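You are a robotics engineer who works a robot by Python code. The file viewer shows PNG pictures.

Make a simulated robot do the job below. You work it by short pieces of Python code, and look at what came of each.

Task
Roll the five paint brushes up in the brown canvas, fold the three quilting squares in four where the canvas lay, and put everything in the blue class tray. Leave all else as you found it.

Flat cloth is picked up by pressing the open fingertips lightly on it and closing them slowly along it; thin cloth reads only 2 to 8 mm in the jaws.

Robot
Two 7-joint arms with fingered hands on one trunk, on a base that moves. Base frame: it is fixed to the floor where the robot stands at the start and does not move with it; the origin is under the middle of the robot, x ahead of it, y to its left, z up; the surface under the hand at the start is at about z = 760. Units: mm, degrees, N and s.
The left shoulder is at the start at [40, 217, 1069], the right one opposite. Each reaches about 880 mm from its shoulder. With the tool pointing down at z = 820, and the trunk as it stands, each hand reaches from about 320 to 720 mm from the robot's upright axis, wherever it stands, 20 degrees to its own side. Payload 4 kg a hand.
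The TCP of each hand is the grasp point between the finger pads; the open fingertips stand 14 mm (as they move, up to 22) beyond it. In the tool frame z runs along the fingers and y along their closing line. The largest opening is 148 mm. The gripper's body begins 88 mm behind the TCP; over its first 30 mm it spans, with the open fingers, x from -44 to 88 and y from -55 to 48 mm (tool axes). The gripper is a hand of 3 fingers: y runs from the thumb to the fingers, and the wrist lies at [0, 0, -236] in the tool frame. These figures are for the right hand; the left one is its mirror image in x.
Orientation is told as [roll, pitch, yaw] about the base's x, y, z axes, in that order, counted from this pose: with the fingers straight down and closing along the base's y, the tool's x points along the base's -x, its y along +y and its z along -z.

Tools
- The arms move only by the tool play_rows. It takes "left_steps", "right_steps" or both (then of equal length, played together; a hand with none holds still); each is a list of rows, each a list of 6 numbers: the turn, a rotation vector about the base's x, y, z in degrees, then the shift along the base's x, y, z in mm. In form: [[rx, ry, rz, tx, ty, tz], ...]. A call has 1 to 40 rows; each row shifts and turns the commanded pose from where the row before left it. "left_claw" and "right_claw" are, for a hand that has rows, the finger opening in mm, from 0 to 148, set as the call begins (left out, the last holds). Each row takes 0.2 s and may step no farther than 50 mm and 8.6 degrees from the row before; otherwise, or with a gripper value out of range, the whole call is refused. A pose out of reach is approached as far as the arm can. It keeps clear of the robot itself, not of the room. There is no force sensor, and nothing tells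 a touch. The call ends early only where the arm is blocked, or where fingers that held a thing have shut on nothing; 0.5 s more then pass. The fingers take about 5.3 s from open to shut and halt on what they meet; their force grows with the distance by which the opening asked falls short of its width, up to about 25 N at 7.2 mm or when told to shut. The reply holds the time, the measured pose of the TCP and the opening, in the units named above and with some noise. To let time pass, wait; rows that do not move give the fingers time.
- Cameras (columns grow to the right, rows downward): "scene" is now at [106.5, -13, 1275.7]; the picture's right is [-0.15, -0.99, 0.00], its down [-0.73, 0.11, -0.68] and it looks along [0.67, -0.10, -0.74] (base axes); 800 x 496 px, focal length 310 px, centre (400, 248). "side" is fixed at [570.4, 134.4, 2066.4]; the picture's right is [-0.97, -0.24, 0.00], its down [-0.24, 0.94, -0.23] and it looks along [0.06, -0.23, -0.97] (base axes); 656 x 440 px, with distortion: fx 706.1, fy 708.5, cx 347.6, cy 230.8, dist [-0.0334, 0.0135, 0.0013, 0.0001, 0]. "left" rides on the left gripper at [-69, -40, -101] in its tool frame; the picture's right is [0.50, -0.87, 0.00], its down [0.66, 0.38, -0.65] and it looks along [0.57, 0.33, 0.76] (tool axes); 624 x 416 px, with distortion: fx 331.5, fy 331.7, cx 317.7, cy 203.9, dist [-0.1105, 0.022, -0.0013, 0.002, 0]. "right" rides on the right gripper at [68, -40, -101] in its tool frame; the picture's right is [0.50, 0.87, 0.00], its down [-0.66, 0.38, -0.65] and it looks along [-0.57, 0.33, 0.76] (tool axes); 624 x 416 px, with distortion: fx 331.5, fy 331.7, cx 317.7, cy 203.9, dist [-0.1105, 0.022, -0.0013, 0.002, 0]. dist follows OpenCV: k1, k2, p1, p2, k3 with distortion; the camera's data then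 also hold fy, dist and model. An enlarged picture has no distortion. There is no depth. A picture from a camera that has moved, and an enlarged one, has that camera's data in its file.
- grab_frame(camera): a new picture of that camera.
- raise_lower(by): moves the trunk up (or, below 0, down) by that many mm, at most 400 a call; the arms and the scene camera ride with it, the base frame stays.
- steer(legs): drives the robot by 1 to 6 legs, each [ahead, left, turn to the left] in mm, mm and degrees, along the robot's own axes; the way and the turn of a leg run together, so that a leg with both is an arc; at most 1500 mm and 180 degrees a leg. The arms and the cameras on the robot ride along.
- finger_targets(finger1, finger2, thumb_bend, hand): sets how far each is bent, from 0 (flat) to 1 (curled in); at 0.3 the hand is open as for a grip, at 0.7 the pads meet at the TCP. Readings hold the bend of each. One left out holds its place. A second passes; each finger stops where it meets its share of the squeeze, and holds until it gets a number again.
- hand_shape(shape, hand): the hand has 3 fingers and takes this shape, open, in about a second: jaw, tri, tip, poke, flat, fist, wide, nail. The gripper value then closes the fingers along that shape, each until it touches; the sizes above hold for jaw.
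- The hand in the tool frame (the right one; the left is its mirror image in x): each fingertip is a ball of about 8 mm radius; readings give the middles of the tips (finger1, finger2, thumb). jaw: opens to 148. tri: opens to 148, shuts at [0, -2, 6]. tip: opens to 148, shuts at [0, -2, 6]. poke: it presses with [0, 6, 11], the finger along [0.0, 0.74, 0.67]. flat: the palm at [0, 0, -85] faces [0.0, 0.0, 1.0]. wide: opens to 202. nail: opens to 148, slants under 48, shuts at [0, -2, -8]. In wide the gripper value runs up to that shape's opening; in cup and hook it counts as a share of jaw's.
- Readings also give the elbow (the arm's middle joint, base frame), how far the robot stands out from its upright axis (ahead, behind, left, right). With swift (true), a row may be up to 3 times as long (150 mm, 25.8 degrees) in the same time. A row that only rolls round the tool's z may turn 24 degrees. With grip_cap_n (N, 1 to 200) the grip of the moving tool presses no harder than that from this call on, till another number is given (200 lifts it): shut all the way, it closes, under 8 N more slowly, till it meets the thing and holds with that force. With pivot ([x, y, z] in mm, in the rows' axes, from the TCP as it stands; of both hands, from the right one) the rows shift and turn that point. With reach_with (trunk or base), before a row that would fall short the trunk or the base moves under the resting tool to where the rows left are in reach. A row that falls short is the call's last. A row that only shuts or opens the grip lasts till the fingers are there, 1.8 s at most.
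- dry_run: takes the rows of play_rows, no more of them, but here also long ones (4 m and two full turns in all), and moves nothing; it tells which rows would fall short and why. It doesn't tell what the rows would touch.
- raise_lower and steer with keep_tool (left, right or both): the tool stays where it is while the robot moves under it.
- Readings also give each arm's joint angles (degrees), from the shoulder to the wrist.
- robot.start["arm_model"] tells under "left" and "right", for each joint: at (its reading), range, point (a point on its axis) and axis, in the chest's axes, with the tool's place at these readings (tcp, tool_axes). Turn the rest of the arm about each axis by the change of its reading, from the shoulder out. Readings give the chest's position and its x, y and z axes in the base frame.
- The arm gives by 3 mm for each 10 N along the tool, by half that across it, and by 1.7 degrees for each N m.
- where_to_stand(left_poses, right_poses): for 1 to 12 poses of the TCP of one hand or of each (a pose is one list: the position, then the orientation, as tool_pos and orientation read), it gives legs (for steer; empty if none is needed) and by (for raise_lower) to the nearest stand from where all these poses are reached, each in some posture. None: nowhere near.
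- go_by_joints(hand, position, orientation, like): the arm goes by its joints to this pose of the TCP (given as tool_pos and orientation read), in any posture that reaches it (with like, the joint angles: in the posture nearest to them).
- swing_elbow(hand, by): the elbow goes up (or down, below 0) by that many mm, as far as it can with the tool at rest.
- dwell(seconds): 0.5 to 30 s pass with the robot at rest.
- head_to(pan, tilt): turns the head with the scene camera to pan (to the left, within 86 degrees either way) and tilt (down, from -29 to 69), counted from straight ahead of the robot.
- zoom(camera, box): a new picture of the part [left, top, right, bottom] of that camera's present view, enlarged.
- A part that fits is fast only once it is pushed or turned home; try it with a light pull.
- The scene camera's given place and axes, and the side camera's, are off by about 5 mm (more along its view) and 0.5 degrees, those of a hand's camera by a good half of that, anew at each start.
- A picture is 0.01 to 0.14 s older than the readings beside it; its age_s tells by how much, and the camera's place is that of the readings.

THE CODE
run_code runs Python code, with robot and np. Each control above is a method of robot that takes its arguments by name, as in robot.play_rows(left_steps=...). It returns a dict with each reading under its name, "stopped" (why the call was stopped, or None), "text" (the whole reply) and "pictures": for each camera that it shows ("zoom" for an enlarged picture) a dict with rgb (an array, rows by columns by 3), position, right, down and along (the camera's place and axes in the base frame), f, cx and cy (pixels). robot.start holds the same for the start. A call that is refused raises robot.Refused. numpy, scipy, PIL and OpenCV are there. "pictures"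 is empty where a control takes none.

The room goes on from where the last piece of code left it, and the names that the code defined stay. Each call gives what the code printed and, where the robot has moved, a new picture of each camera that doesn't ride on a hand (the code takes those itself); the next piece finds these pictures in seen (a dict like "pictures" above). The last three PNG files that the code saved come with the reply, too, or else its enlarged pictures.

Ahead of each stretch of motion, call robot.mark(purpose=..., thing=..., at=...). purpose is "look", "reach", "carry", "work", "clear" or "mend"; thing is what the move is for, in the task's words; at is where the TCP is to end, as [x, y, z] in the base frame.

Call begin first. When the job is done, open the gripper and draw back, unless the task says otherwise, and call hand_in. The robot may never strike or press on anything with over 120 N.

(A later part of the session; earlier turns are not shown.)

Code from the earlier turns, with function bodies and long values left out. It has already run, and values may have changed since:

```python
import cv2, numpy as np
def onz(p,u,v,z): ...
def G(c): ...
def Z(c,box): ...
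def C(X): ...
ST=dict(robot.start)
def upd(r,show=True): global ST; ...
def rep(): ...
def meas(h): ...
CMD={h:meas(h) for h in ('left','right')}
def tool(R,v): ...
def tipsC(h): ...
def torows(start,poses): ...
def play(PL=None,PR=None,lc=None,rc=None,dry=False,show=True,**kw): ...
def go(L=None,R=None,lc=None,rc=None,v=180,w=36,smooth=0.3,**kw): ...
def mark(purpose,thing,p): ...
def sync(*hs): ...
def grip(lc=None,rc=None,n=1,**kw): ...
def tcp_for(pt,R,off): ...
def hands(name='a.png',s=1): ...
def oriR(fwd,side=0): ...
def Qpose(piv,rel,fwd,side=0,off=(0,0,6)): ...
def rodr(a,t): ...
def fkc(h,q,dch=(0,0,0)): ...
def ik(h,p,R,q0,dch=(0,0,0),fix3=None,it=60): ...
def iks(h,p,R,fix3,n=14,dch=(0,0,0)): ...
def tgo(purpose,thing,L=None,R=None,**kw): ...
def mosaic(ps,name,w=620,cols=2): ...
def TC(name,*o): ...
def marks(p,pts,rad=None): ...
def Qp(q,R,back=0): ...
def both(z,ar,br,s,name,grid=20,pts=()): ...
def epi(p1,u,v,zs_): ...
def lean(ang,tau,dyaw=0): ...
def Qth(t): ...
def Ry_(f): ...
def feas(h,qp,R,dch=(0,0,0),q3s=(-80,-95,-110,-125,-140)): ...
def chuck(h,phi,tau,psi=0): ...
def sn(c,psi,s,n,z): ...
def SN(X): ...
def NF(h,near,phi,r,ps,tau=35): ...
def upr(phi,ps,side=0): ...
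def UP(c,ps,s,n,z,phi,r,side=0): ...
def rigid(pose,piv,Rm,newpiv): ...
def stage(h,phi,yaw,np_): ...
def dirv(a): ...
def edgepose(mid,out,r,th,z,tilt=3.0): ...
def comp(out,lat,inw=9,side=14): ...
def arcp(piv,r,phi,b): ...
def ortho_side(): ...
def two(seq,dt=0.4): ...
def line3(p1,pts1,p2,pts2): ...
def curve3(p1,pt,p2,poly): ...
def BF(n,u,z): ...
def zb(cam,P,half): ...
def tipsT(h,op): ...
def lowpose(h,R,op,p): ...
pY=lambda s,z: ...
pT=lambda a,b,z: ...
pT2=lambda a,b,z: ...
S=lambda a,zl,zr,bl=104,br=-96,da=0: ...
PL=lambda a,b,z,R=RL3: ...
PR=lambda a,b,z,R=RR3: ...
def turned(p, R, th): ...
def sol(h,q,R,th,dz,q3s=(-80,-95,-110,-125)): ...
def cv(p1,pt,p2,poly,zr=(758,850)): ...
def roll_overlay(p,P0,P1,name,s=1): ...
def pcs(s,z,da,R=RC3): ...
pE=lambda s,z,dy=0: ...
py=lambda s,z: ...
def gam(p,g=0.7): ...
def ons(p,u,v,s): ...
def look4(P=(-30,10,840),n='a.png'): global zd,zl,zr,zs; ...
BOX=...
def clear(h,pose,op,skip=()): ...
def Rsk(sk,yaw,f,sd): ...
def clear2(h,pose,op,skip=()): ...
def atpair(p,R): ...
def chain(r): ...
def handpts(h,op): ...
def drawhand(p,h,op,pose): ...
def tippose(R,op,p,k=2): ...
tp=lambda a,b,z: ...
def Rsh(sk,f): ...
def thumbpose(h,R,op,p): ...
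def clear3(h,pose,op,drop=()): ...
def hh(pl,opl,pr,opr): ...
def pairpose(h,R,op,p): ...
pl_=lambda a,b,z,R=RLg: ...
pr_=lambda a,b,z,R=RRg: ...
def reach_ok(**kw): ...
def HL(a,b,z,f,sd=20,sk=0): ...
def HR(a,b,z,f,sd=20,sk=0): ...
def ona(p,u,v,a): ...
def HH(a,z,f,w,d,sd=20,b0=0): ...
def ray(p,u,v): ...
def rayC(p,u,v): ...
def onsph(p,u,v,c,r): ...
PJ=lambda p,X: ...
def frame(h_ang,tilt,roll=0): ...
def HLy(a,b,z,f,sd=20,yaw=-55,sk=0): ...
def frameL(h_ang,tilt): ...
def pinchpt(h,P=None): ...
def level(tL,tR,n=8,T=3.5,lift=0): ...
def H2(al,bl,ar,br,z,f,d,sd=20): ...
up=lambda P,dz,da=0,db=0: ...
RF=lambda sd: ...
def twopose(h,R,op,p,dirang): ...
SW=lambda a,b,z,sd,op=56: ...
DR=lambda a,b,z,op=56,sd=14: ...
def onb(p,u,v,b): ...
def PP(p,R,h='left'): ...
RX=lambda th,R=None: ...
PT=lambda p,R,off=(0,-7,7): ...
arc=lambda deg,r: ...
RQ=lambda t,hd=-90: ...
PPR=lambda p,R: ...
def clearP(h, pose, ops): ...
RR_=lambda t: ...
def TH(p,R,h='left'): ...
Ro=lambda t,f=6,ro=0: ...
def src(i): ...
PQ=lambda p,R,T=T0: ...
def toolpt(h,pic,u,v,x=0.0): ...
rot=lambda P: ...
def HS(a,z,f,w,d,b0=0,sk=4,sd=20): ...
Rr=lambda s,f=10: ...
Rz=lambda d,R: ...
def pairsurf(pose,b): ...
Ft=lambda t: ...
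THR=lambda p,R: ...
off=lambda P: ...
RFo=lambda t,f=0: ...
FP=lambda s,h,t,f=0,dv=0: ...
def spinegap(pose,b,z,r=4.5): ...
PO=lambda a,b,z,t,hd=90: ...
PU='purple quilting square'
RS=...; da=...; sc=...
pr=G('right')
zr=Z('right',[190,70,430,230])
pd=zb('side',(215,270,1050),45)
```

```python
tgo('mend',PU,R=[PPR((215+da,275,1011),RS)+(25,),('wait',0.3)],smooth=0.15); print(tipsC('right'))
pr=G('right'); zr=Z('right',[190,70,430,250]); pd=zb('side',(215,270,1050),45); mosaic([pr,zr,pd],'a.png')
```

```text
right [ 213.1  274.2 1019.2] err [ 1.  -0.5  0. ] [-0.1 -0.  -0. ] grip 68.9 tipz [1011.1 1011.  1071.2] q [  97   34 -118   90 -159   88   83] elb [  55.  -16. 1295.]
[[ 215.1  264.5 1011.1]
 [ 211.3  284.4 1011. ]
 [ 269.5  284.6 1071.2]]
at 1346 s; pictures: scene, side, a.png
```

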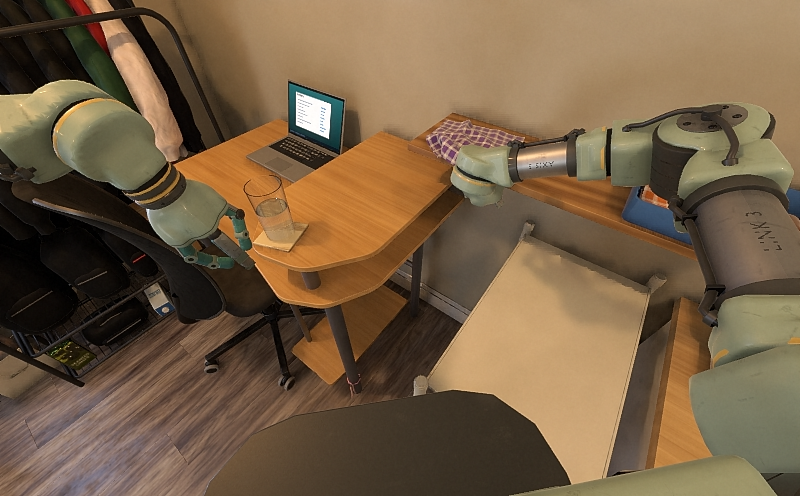

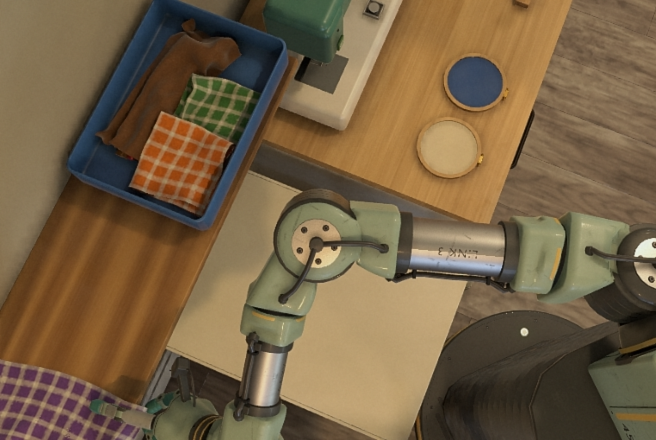

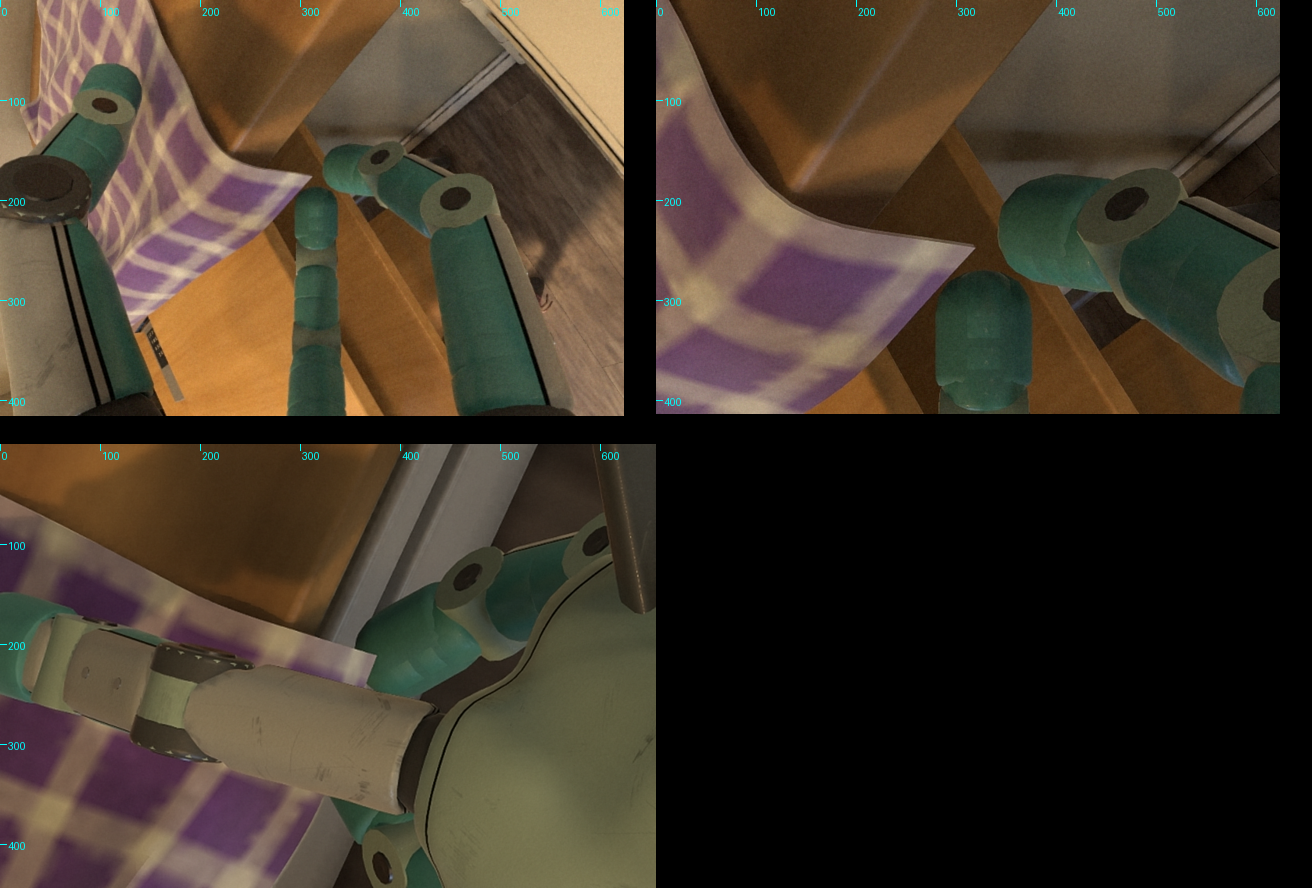

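```python
Kc=TC('corner',(zr,318,246),(pd,376,212))
ain=Kc[0]+5
sc=[PPR((ain+da+1.3,275,1013),RS)+(15,),PPR((ain+da+1.3,275,1022),RS)+(18,),PPR((210.5+da,275,1032),RS)+(20,),PPR((205+da,275,1045),RS)+(22,),PPR((205+da,275,1058),RS)+(22,),PPR((207+da,275,1066),RS)+(18,)]
tgo('reach',PU,R=sc,smooth=0.12); print(tipsC('right'))
pr=G('right'); zr=Z('right',[210,90,420,230]); pd=zb('side',(210,270,1070),45); mosaic([pr,zr,pd],'a.png')
```

```text
corner [ 214.6  262.2 1035.4] [0.1, 0.1]
right [ 205.8  274.5 1073.6] err [ 1.6 -0.3 -0.6] [-0.1 -0.   0.1] grip 68.9 tipz [1065.5 1065.4 1125.6] q [ 103   34 -118   94 -156   92   79] elb [  53.  -23. 1329.]
[[ 207.7  264.7 1065.5]
 [ 204.   284.7 1065.4]
 [ 262.2  284.9 1125.6]]
at 1350 s; pictures: scene, side, a.png
```

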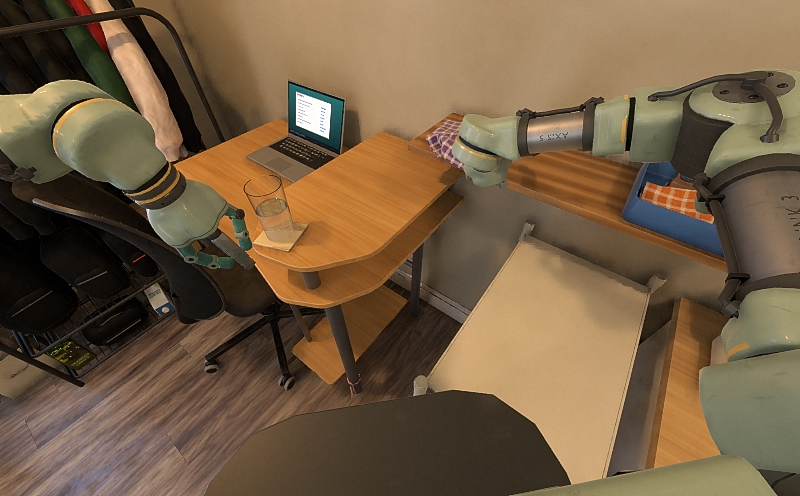

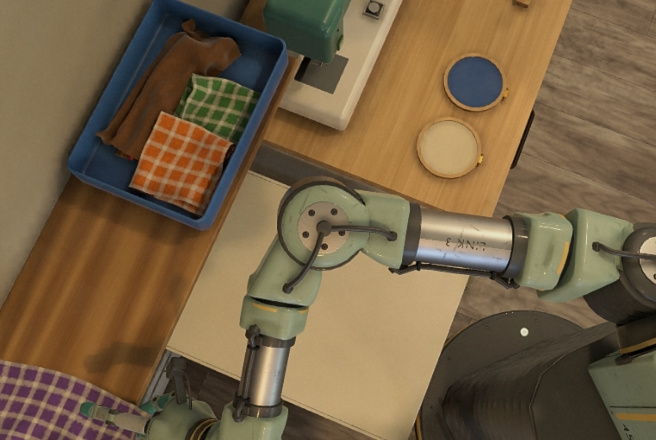

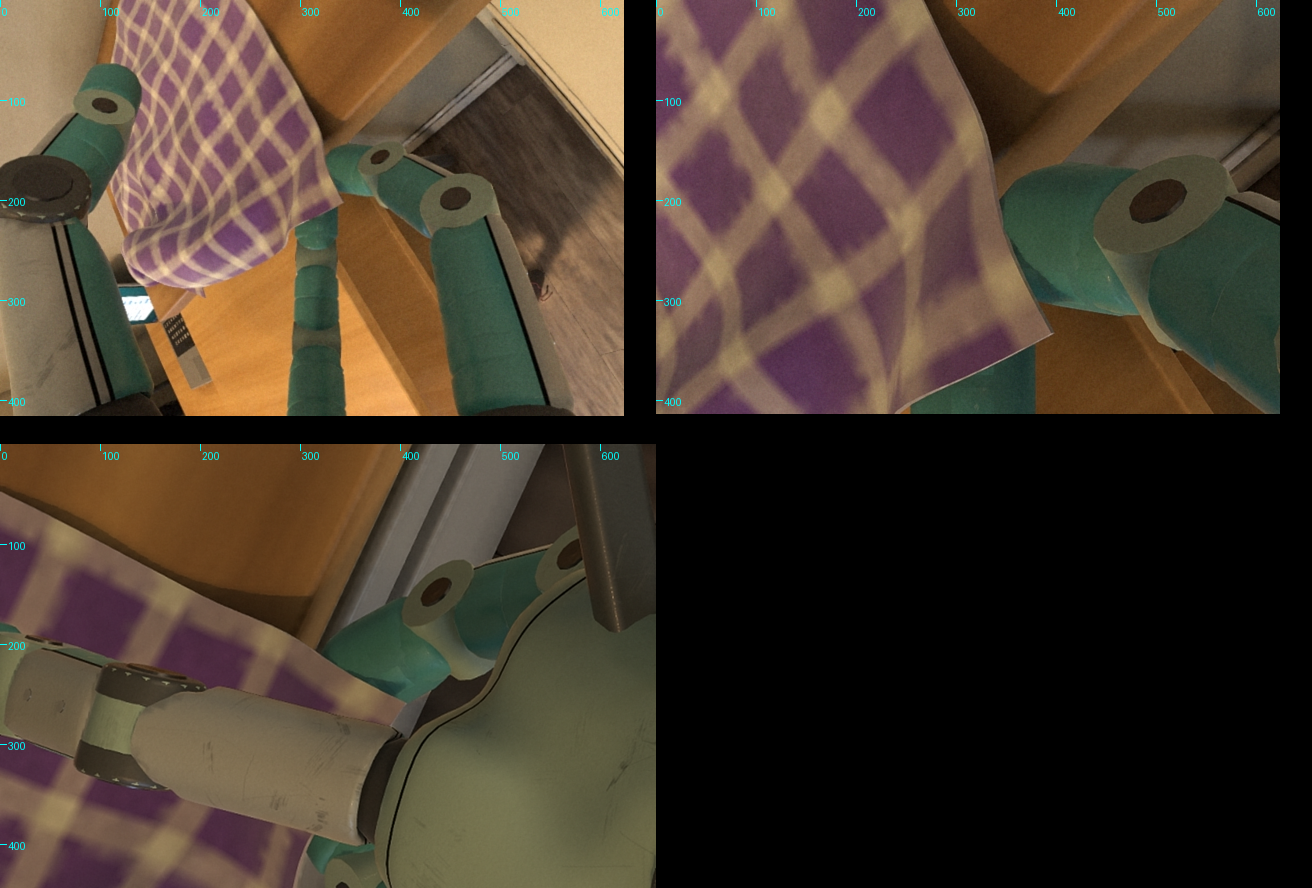

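```python
print(TC('corner',(zr,397,334),(pd,408,260)))
mark('reach',PU,CMD['right'][0])
upd(robot.finger_targets(thumb_bend=0.62,hand='right'),False); print(ST['right_fingertips'])
tgo('reach',PU,R=[('wait',1.6)],rc=0,grip_cap_n=8)
print(ST['right_fingertips'])
zr=Z('right',[230,100,420,230]); mosaic([G('right'),zr,zb('side',(210,270,1070),45)],'a.png')
```

```text
corner [ 195.3  262.8 1081.9] [0.5, 0.5]
[ 195.3  262.8 1081.9]
[[9.9, 5.8, 5.7], [-10.4, 6.0, 5.6], [-0.3, -32.8, 7.7]]
right [ 205.8  274.4 1073.7] err [ 1.7 -0.4 -0.5] [-0.1 -0.1  0. ] grip 0.0 tipz [1066.5 1065.7 1077.7] q [ 103   34 -118   94 -156   92   79] elb [  53.  -23. 1329.]
[[5.2, 1.6, 8.9], [-5.4, 2.7, 8.9], [-0.1, -12.1, 7.2]]
at 1354 s; pictures: scene, side, a.png
```

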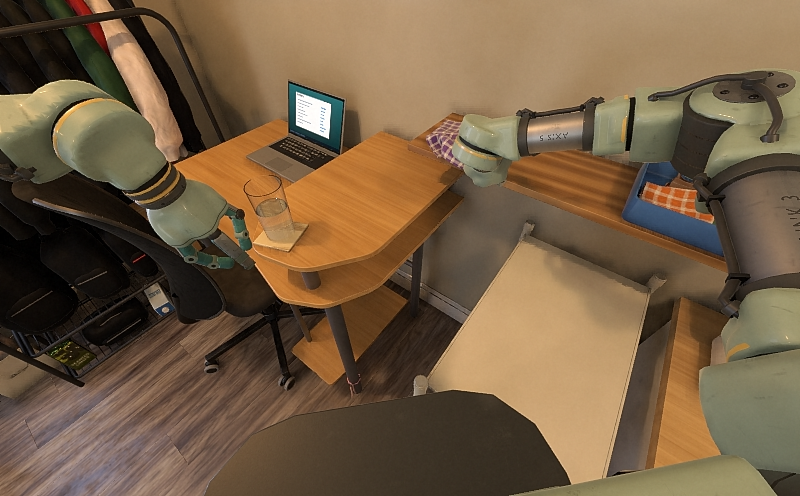

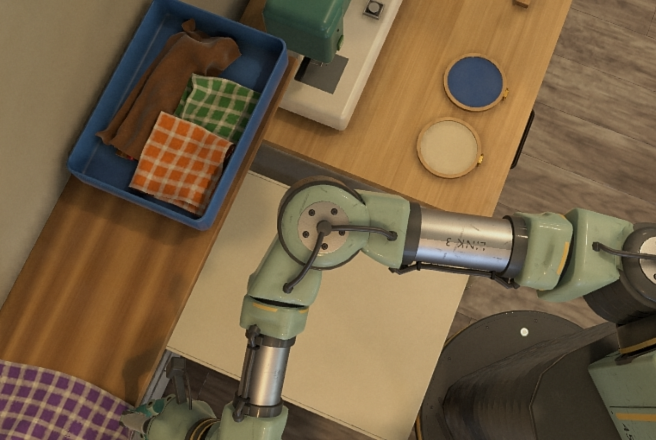

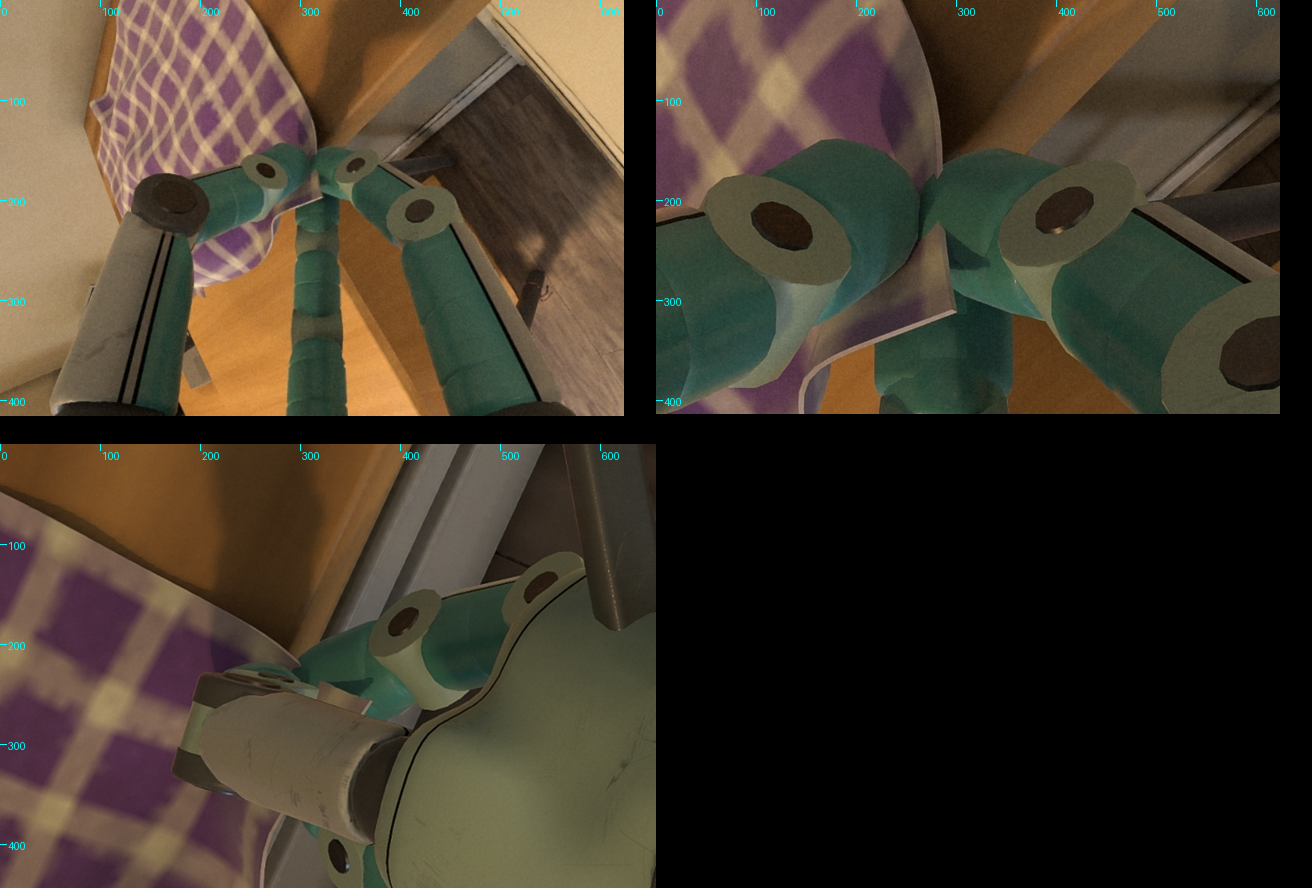

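```python
oR=np.array([0,-5.0,8.0])
path=[PT((222,268,1100),frame(14,38,90),oR)+(50,),PT((235,205,1155),frame(24,28,90),oR)+(90,),PT((215,130,1198),frame(32,22,90),oR)+(90,)]
tgo('carry',PU,R=path,smooth=0.4,grip_cap_n=8)
print(ST['right_fingertips'])
pr=G('right'); ps=zb('scene',(230,250,1090),70); pd=zb('side',(230,250,1060),100); mosaic([pr,Z('right',[230,100,420,230]),ps,pd],'a.png')
```

```text
right [ 210.   125.2 1203.3] err [ 1.5 -0.8 -0.2] [-0.2 -0.  -0.4] grip 0.0 tipz [1195.  1193.8 1201.1] q [ 125   57 -114   92 -117   96   18] elb [  45. -188. 1388.]
[[5.5, 1.6, 8.3], [-5.8, 4.1, 8.6], [-0.1, -12.1, 7.2]]
at 1362 s; pictures: scene, side, a.png
```

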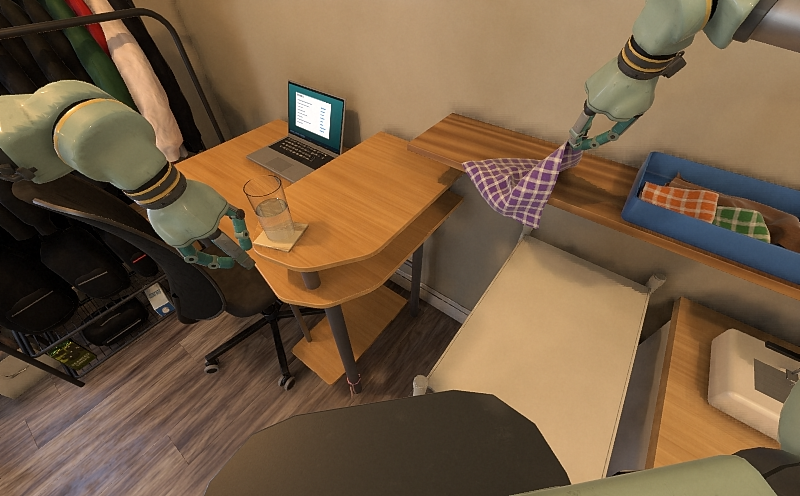

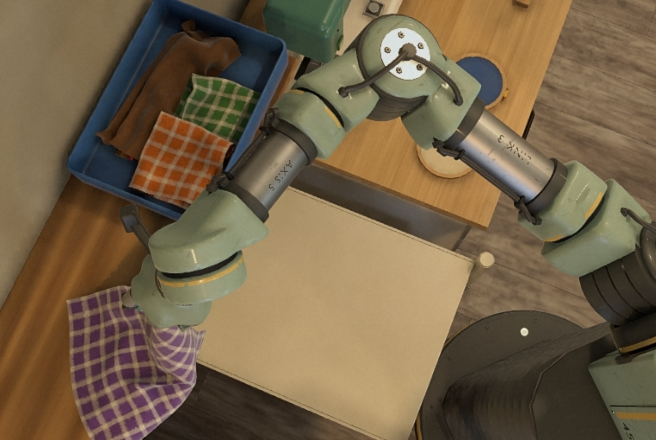

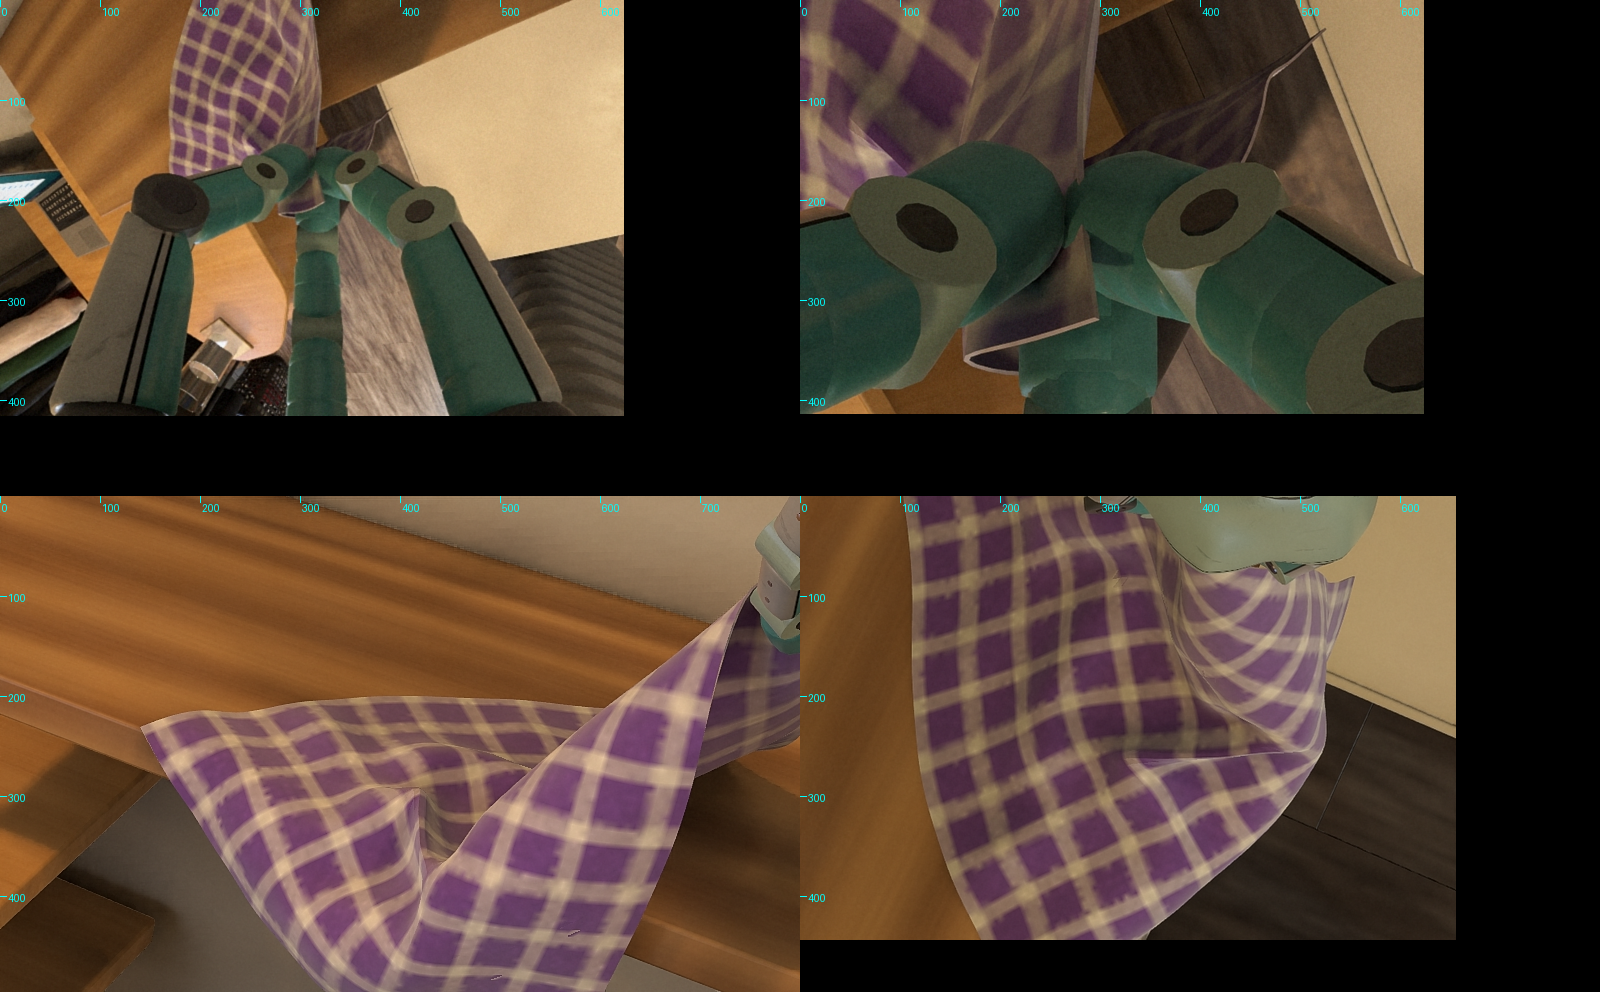

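```python
ps=zb('scene',(160,180,1010),45); pd=zb('side',(160,180,1000),40); pr2=Z('right',[320,90,420,170]); pl=G('left')
mosaic([ps,pd,pr2,pl],'a.png')
```

```text
at 1365 s; pictures: a.png
```

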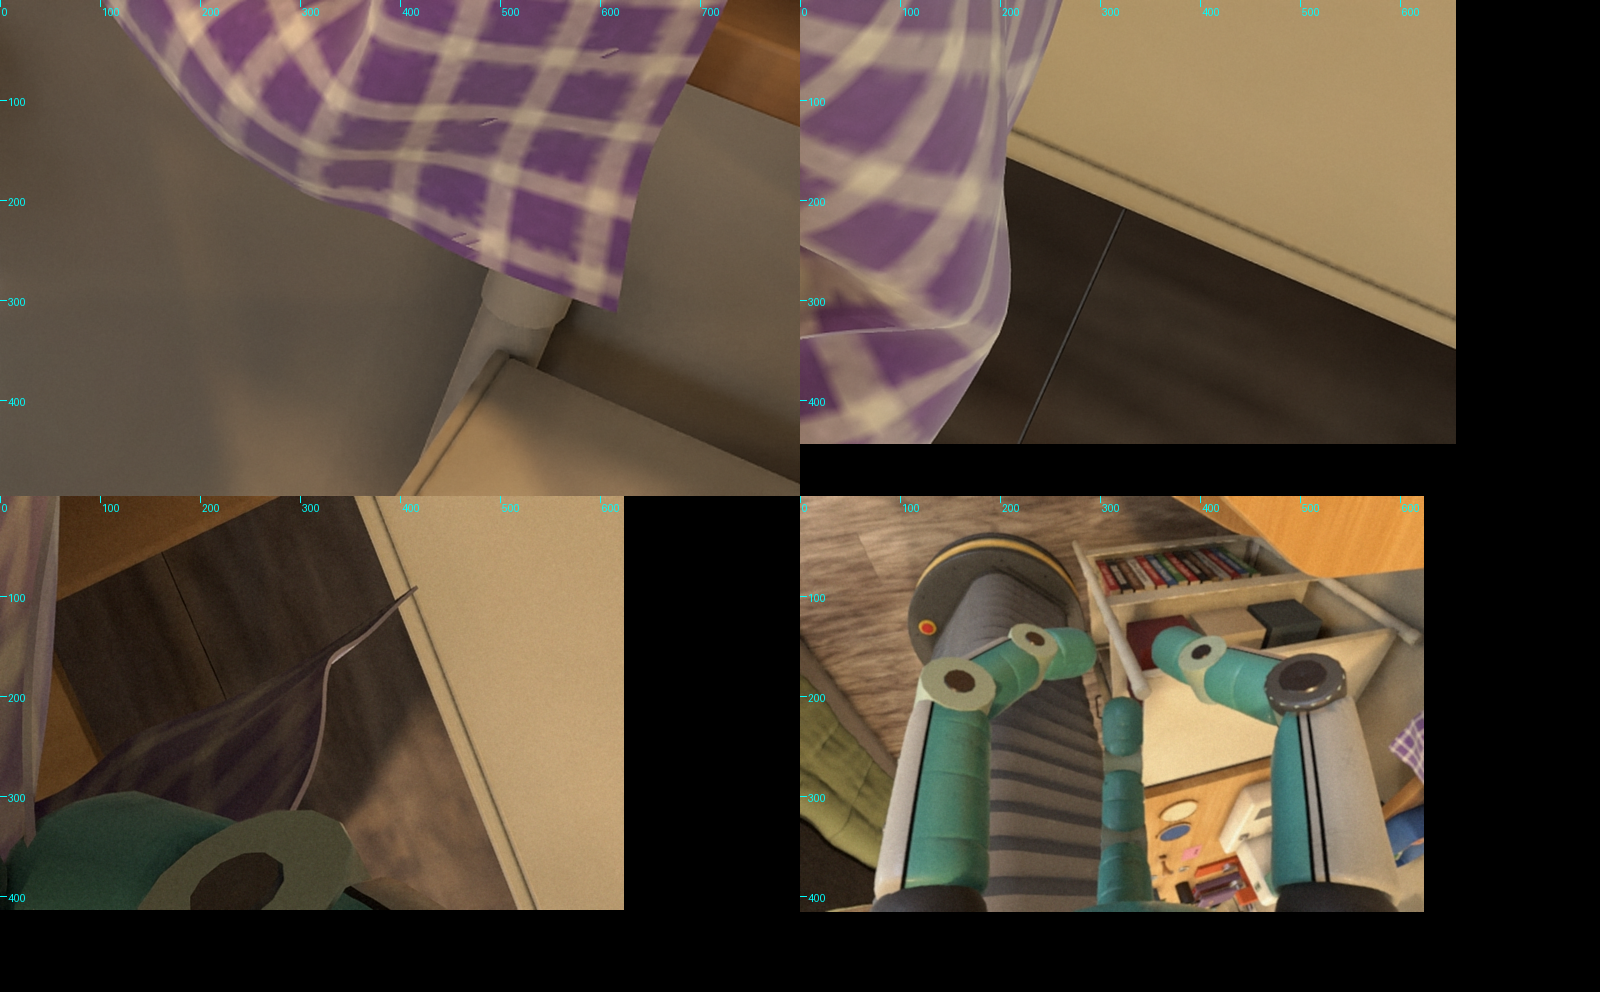

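```python
K=TC('tip',(ps,617,314),(pr2,416,92))
ps2=zb('scene',K,45); pd=zb('side',K+np.array([0,25,30]),45); pr3=Z('right',[320,90,420,170]); pl2=Z('left',[560,190,624,300])
mosaic([ps2,pd,pr3,pl2],'a.png'); print(PJ(ps2,K),PJ(pd,K),PJ(pr3,K))
```

```text
tip [197.3 132.9 987.9] [0.4, 0.4]
[403. 251.] [419. 125.] [419.  92.]
at 1369 s; pictures: a.png
```

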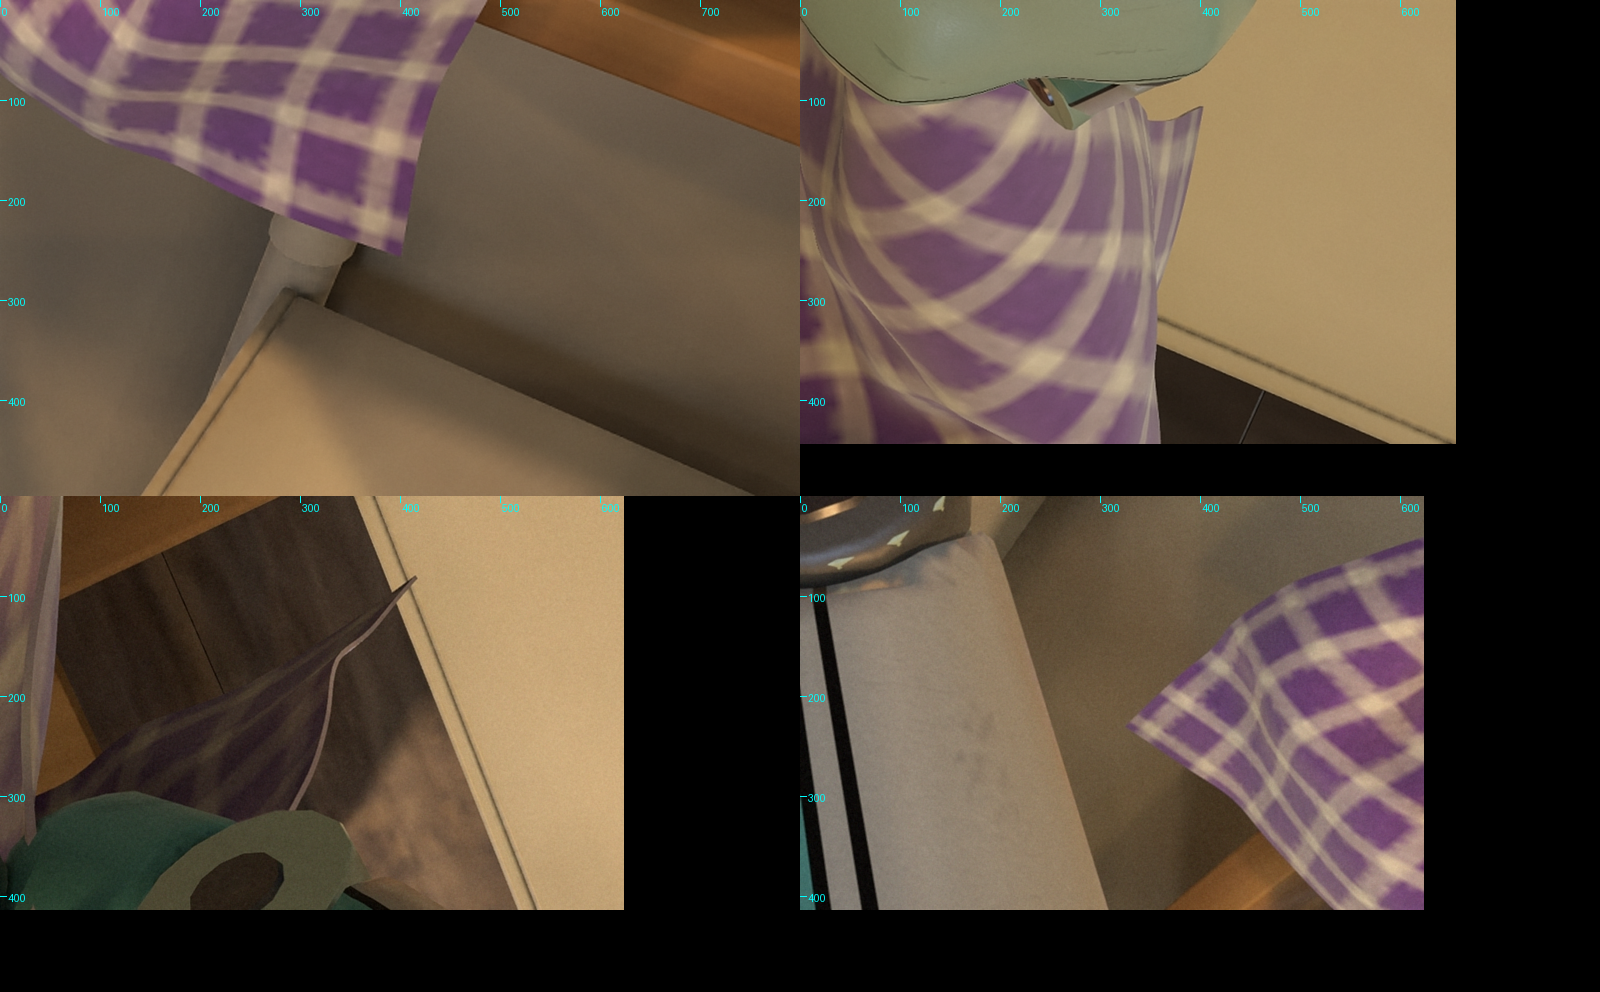

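```python
import inspect
ps=G('scene'); pdd=G('side'); pl=G('left'); pr=G('right')
mosaic([ps,pdd,pl,pr],'a.png')
z1=zb('scene',(205,160,1080),130); z2=zb('side',(230,200,1060),110)
mosaic([z1,z2],'b.png')
print(meas('left')[0],meas('right')[0],BOX)
print(ST.keys())
```

```text
[-295.3  482.3 1101.1] [ 210.   125.2 1203.3] {'front': ([234, -304, 1040], [244, 8, 1114]), 'left': ([234, -1, 1040], [460, 8, 1114]), 'right': ([234, -304, 1040], [460, -295, 1114]), 'back': ([451, -304, 1040], [460, 8, 1114]), 'floor': ([234, -304, 1040], [460, 8, 1061]), 'shelf': ([228, -310, 1036], [470, 560, 1057]), 'wall': ([464, -900, 0], [600, 900, 2000]), 'desk': ([-60, 438, 700], [460, 900, 905]), 'cart': ([-172, -186, 741], [420, 184, 760]), 'rdesk': ([-160, -900, 740], [460, -250, 767])}
dict_keys(['stopped', 'text', 'clock', 'left_tool_pos', 'left_orientation', 'left_grip_width', 'left_shape', 'left_bend', 'left_fingertips', 'left_joint angles', 'left_elbow', 'right_tool_pos', 'right_orientation', 'right_grip_width', 'right_shape', 'right_bend', 'right_fingertips', 'right_joint angles', 'right_elbow', 'trunk travel left (down, up)', 'robot x, y, heading', 'stands out', 'chest position', 'chest axes', 'head pan, tilt', 'pictures', 'arm_model', "left joints allow a turn about the tool's z of", "right joints allow a turn about the tool's z of", 'stopped in row 8 (right hand)'])
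at 1370 s; pictures: a.png, b.png
```

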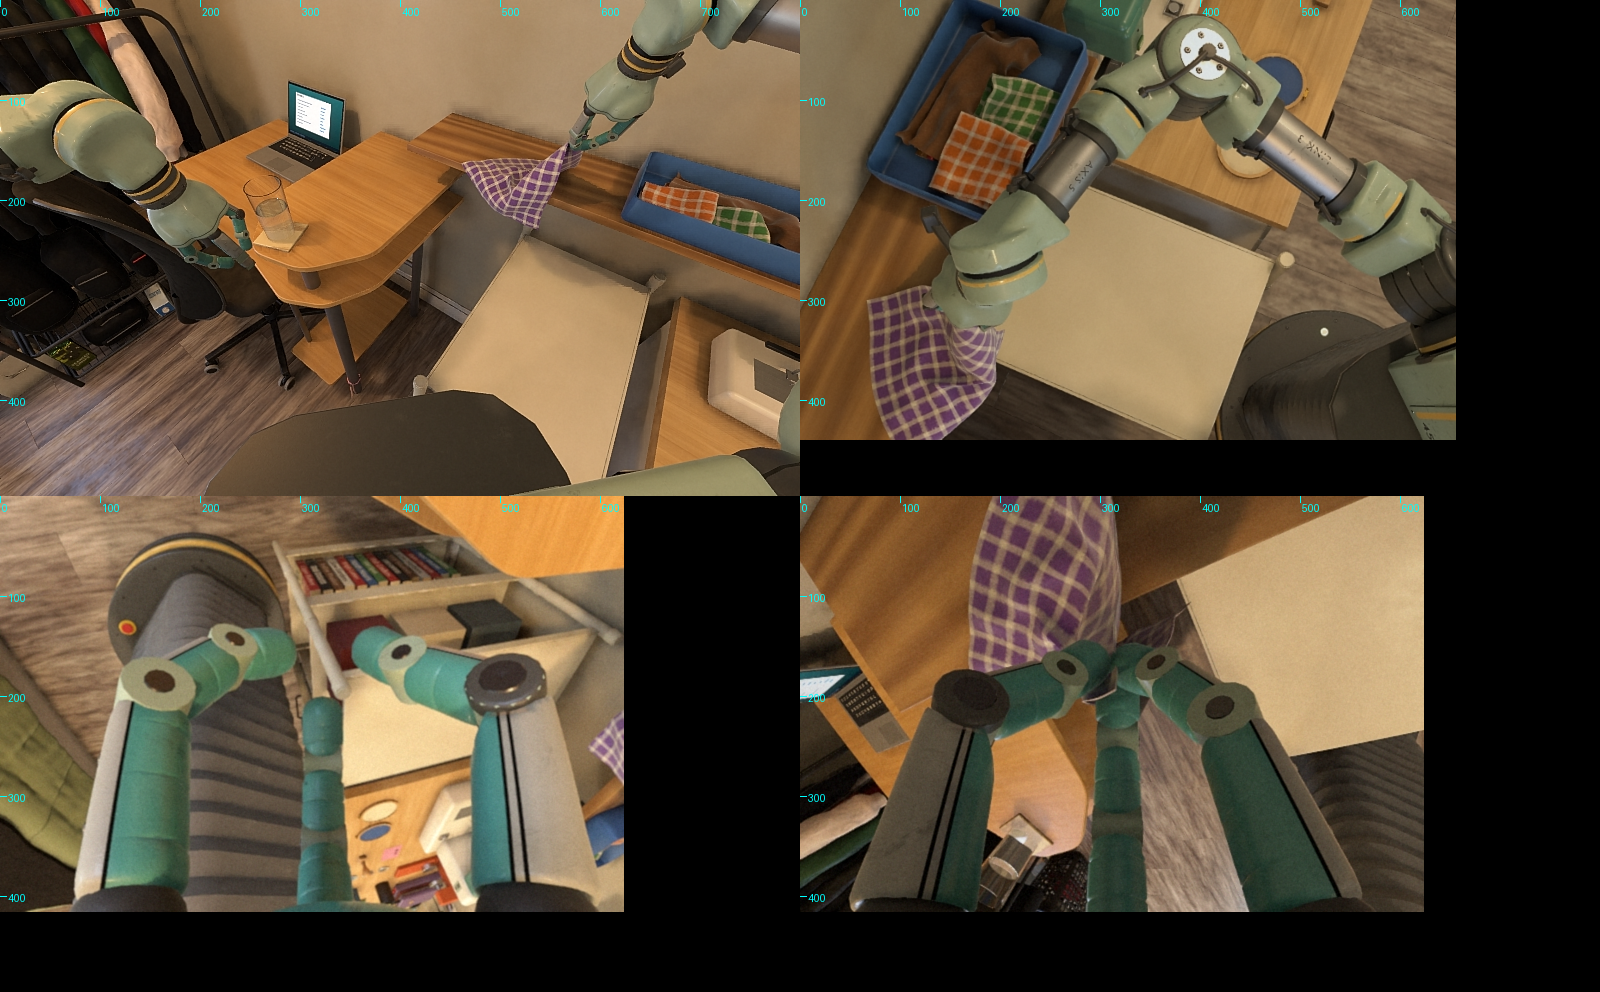

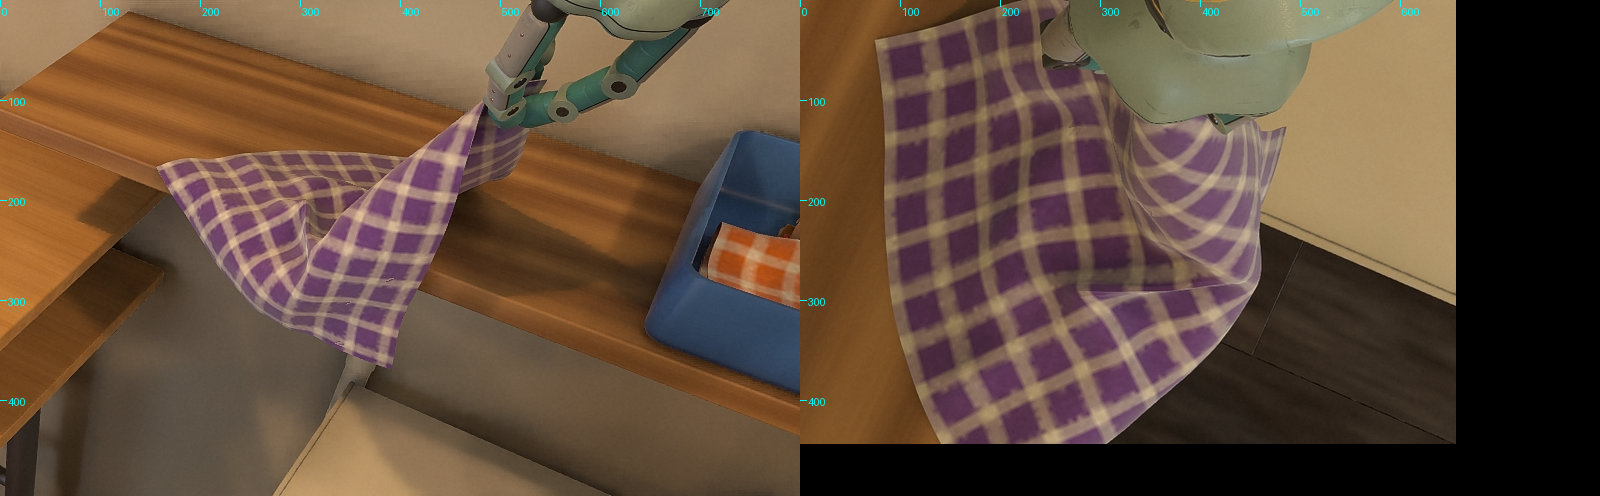

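```python
path=[PT((165,115,1215),frame(28,18,90),oR)+(75,),PT((100,75,1212),frame(10,13,90),oR)+(70,),PT((45,20,1190),frame(-25,8,90),oR)+(65,),PT((10,-25,1165),frame(-50,3,90),oR)+(55,)]
print(reach_ok(R=path,w=30,smooth=0.7))
tgo('carry',PU,R=path,w=30,smooth=0.7,grip_cap_n=8)
print(ST['right_fingertips'])
mosaic([zb('scene',(40,20,1010),150),zb('side',(40,20,1010),130),G('right'),G('left')],'a.png')
```

```text
True
right [   7.2  -21.1 1172.7] err [ 0.7 -0.3 -0. ] [-0.3  0.3 -0.1] grip 0.0 tipz [1164.4 1163.  1166.1] q [ 132   74 -108  129 -115  129  104] elb [  22. -285. 1349.]
[[5.5, 1.6, 8.3], [-4.9, 3.6, 9.5], [-0.1, -12.1, 7.2]]
at 1376 s; pictures: scene, side, a.png
```

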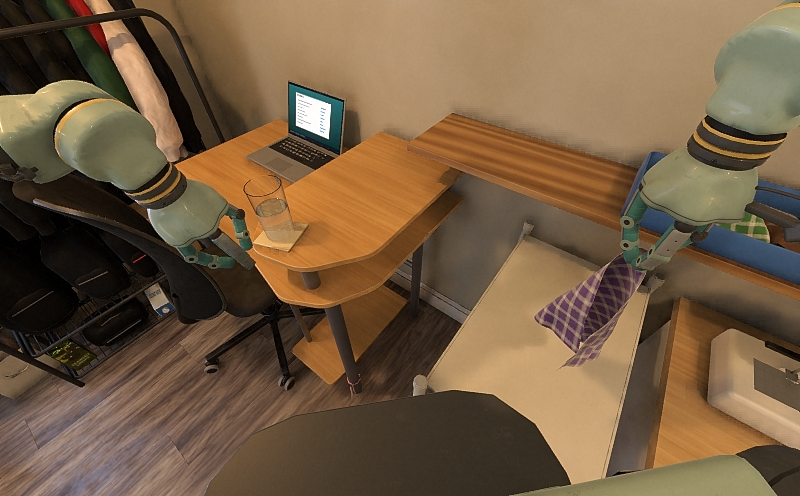

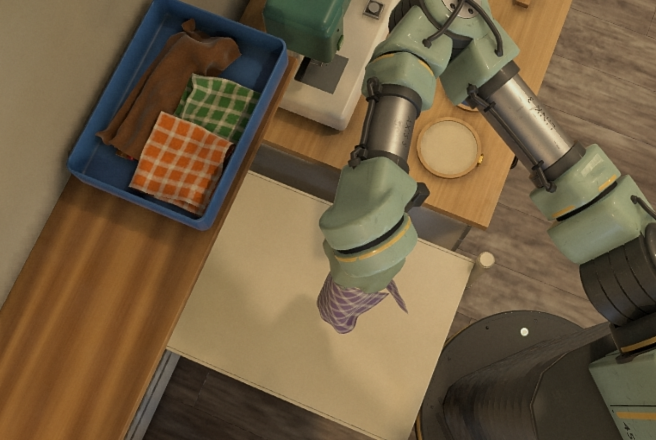

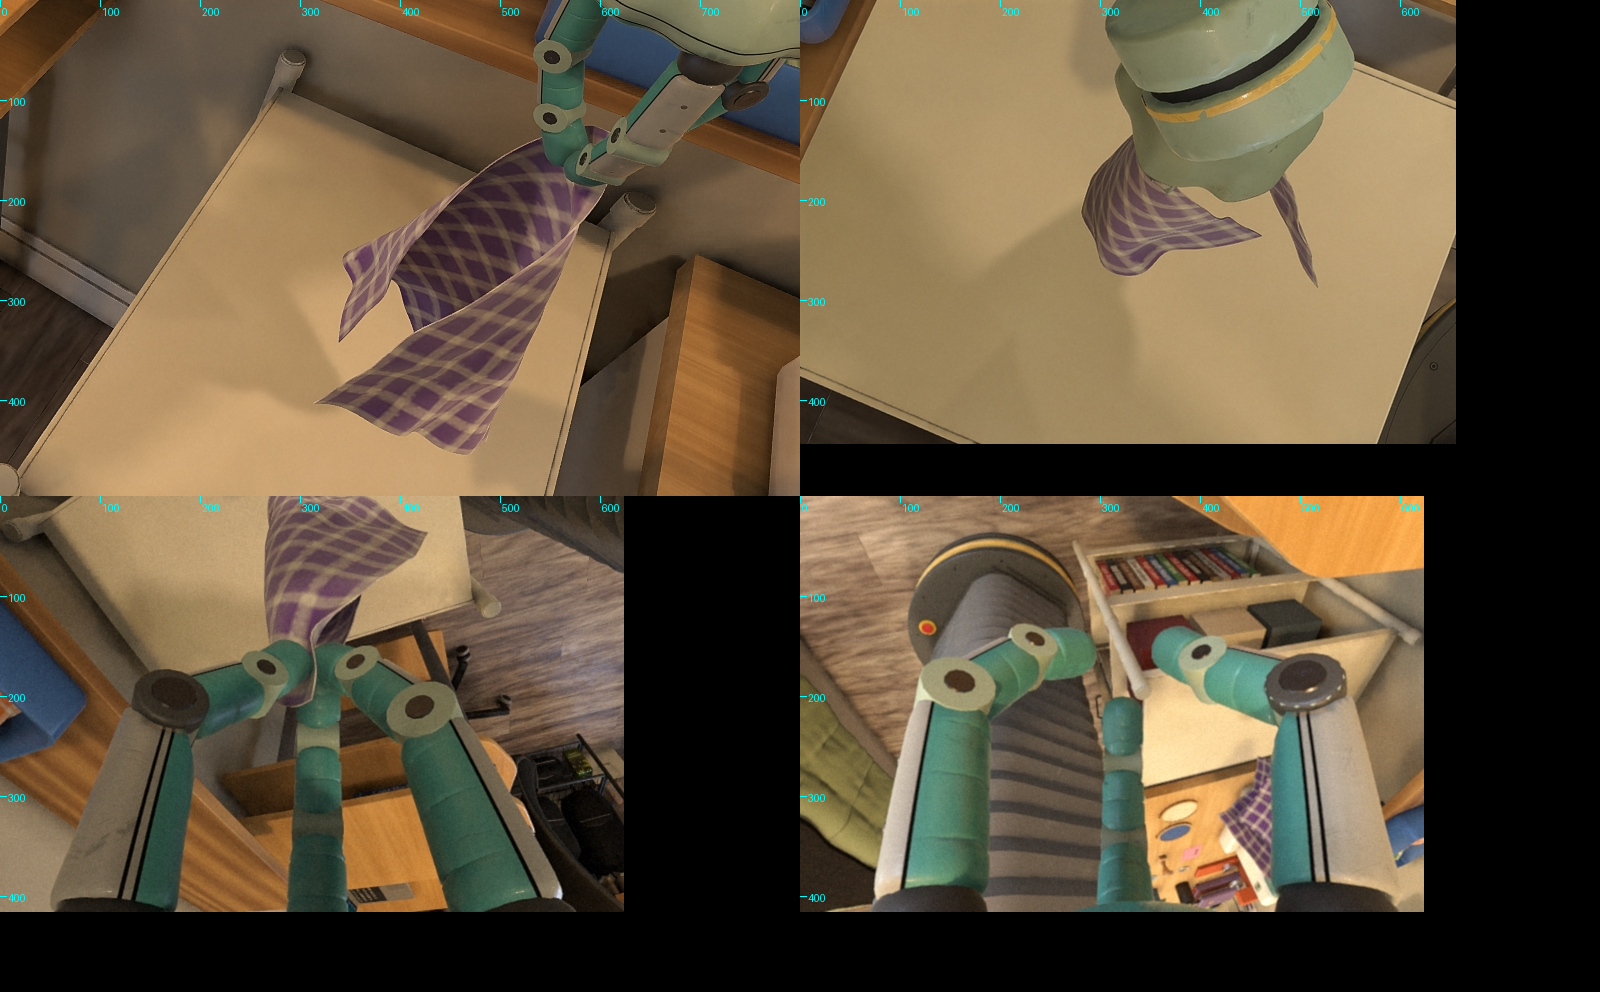

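```python
turn=ST['robot x, y, heading'][2]+7.9; print(turn)
mark('carry',PU,CMD['right'][0])
r=upd(robot.steer(legs=[[0,0,-turn]],keep_tool='right'),False); print(r['stopped'],ST['robot x, y, heading'])
for h in ('left','right'): CMD[h]=meas(h); print(h,pinchpt(h),ST[h+'_joint angles'])
ps=zb('scene',(0,-10,990),130); pd=zb('side',(0,-10,960),70); pr=G('right'); pl=G('left')
mosaic([ps,pd,pr,pl],'a.png')
```

```text
45.0
None [117.1, 58.8, -7.5]
left [ -10.1  215.9 1095. ] [114.5, 49.8, -112.0, 114.8, -100.1, 78.8, 21.5]
right [   7.4  -16.6 1167.1] [114.0, 15.1, -99.1, 91.9, -103.9, 107.9, 91.0]
at 1384 s; pictures: scene, side, a.png
```

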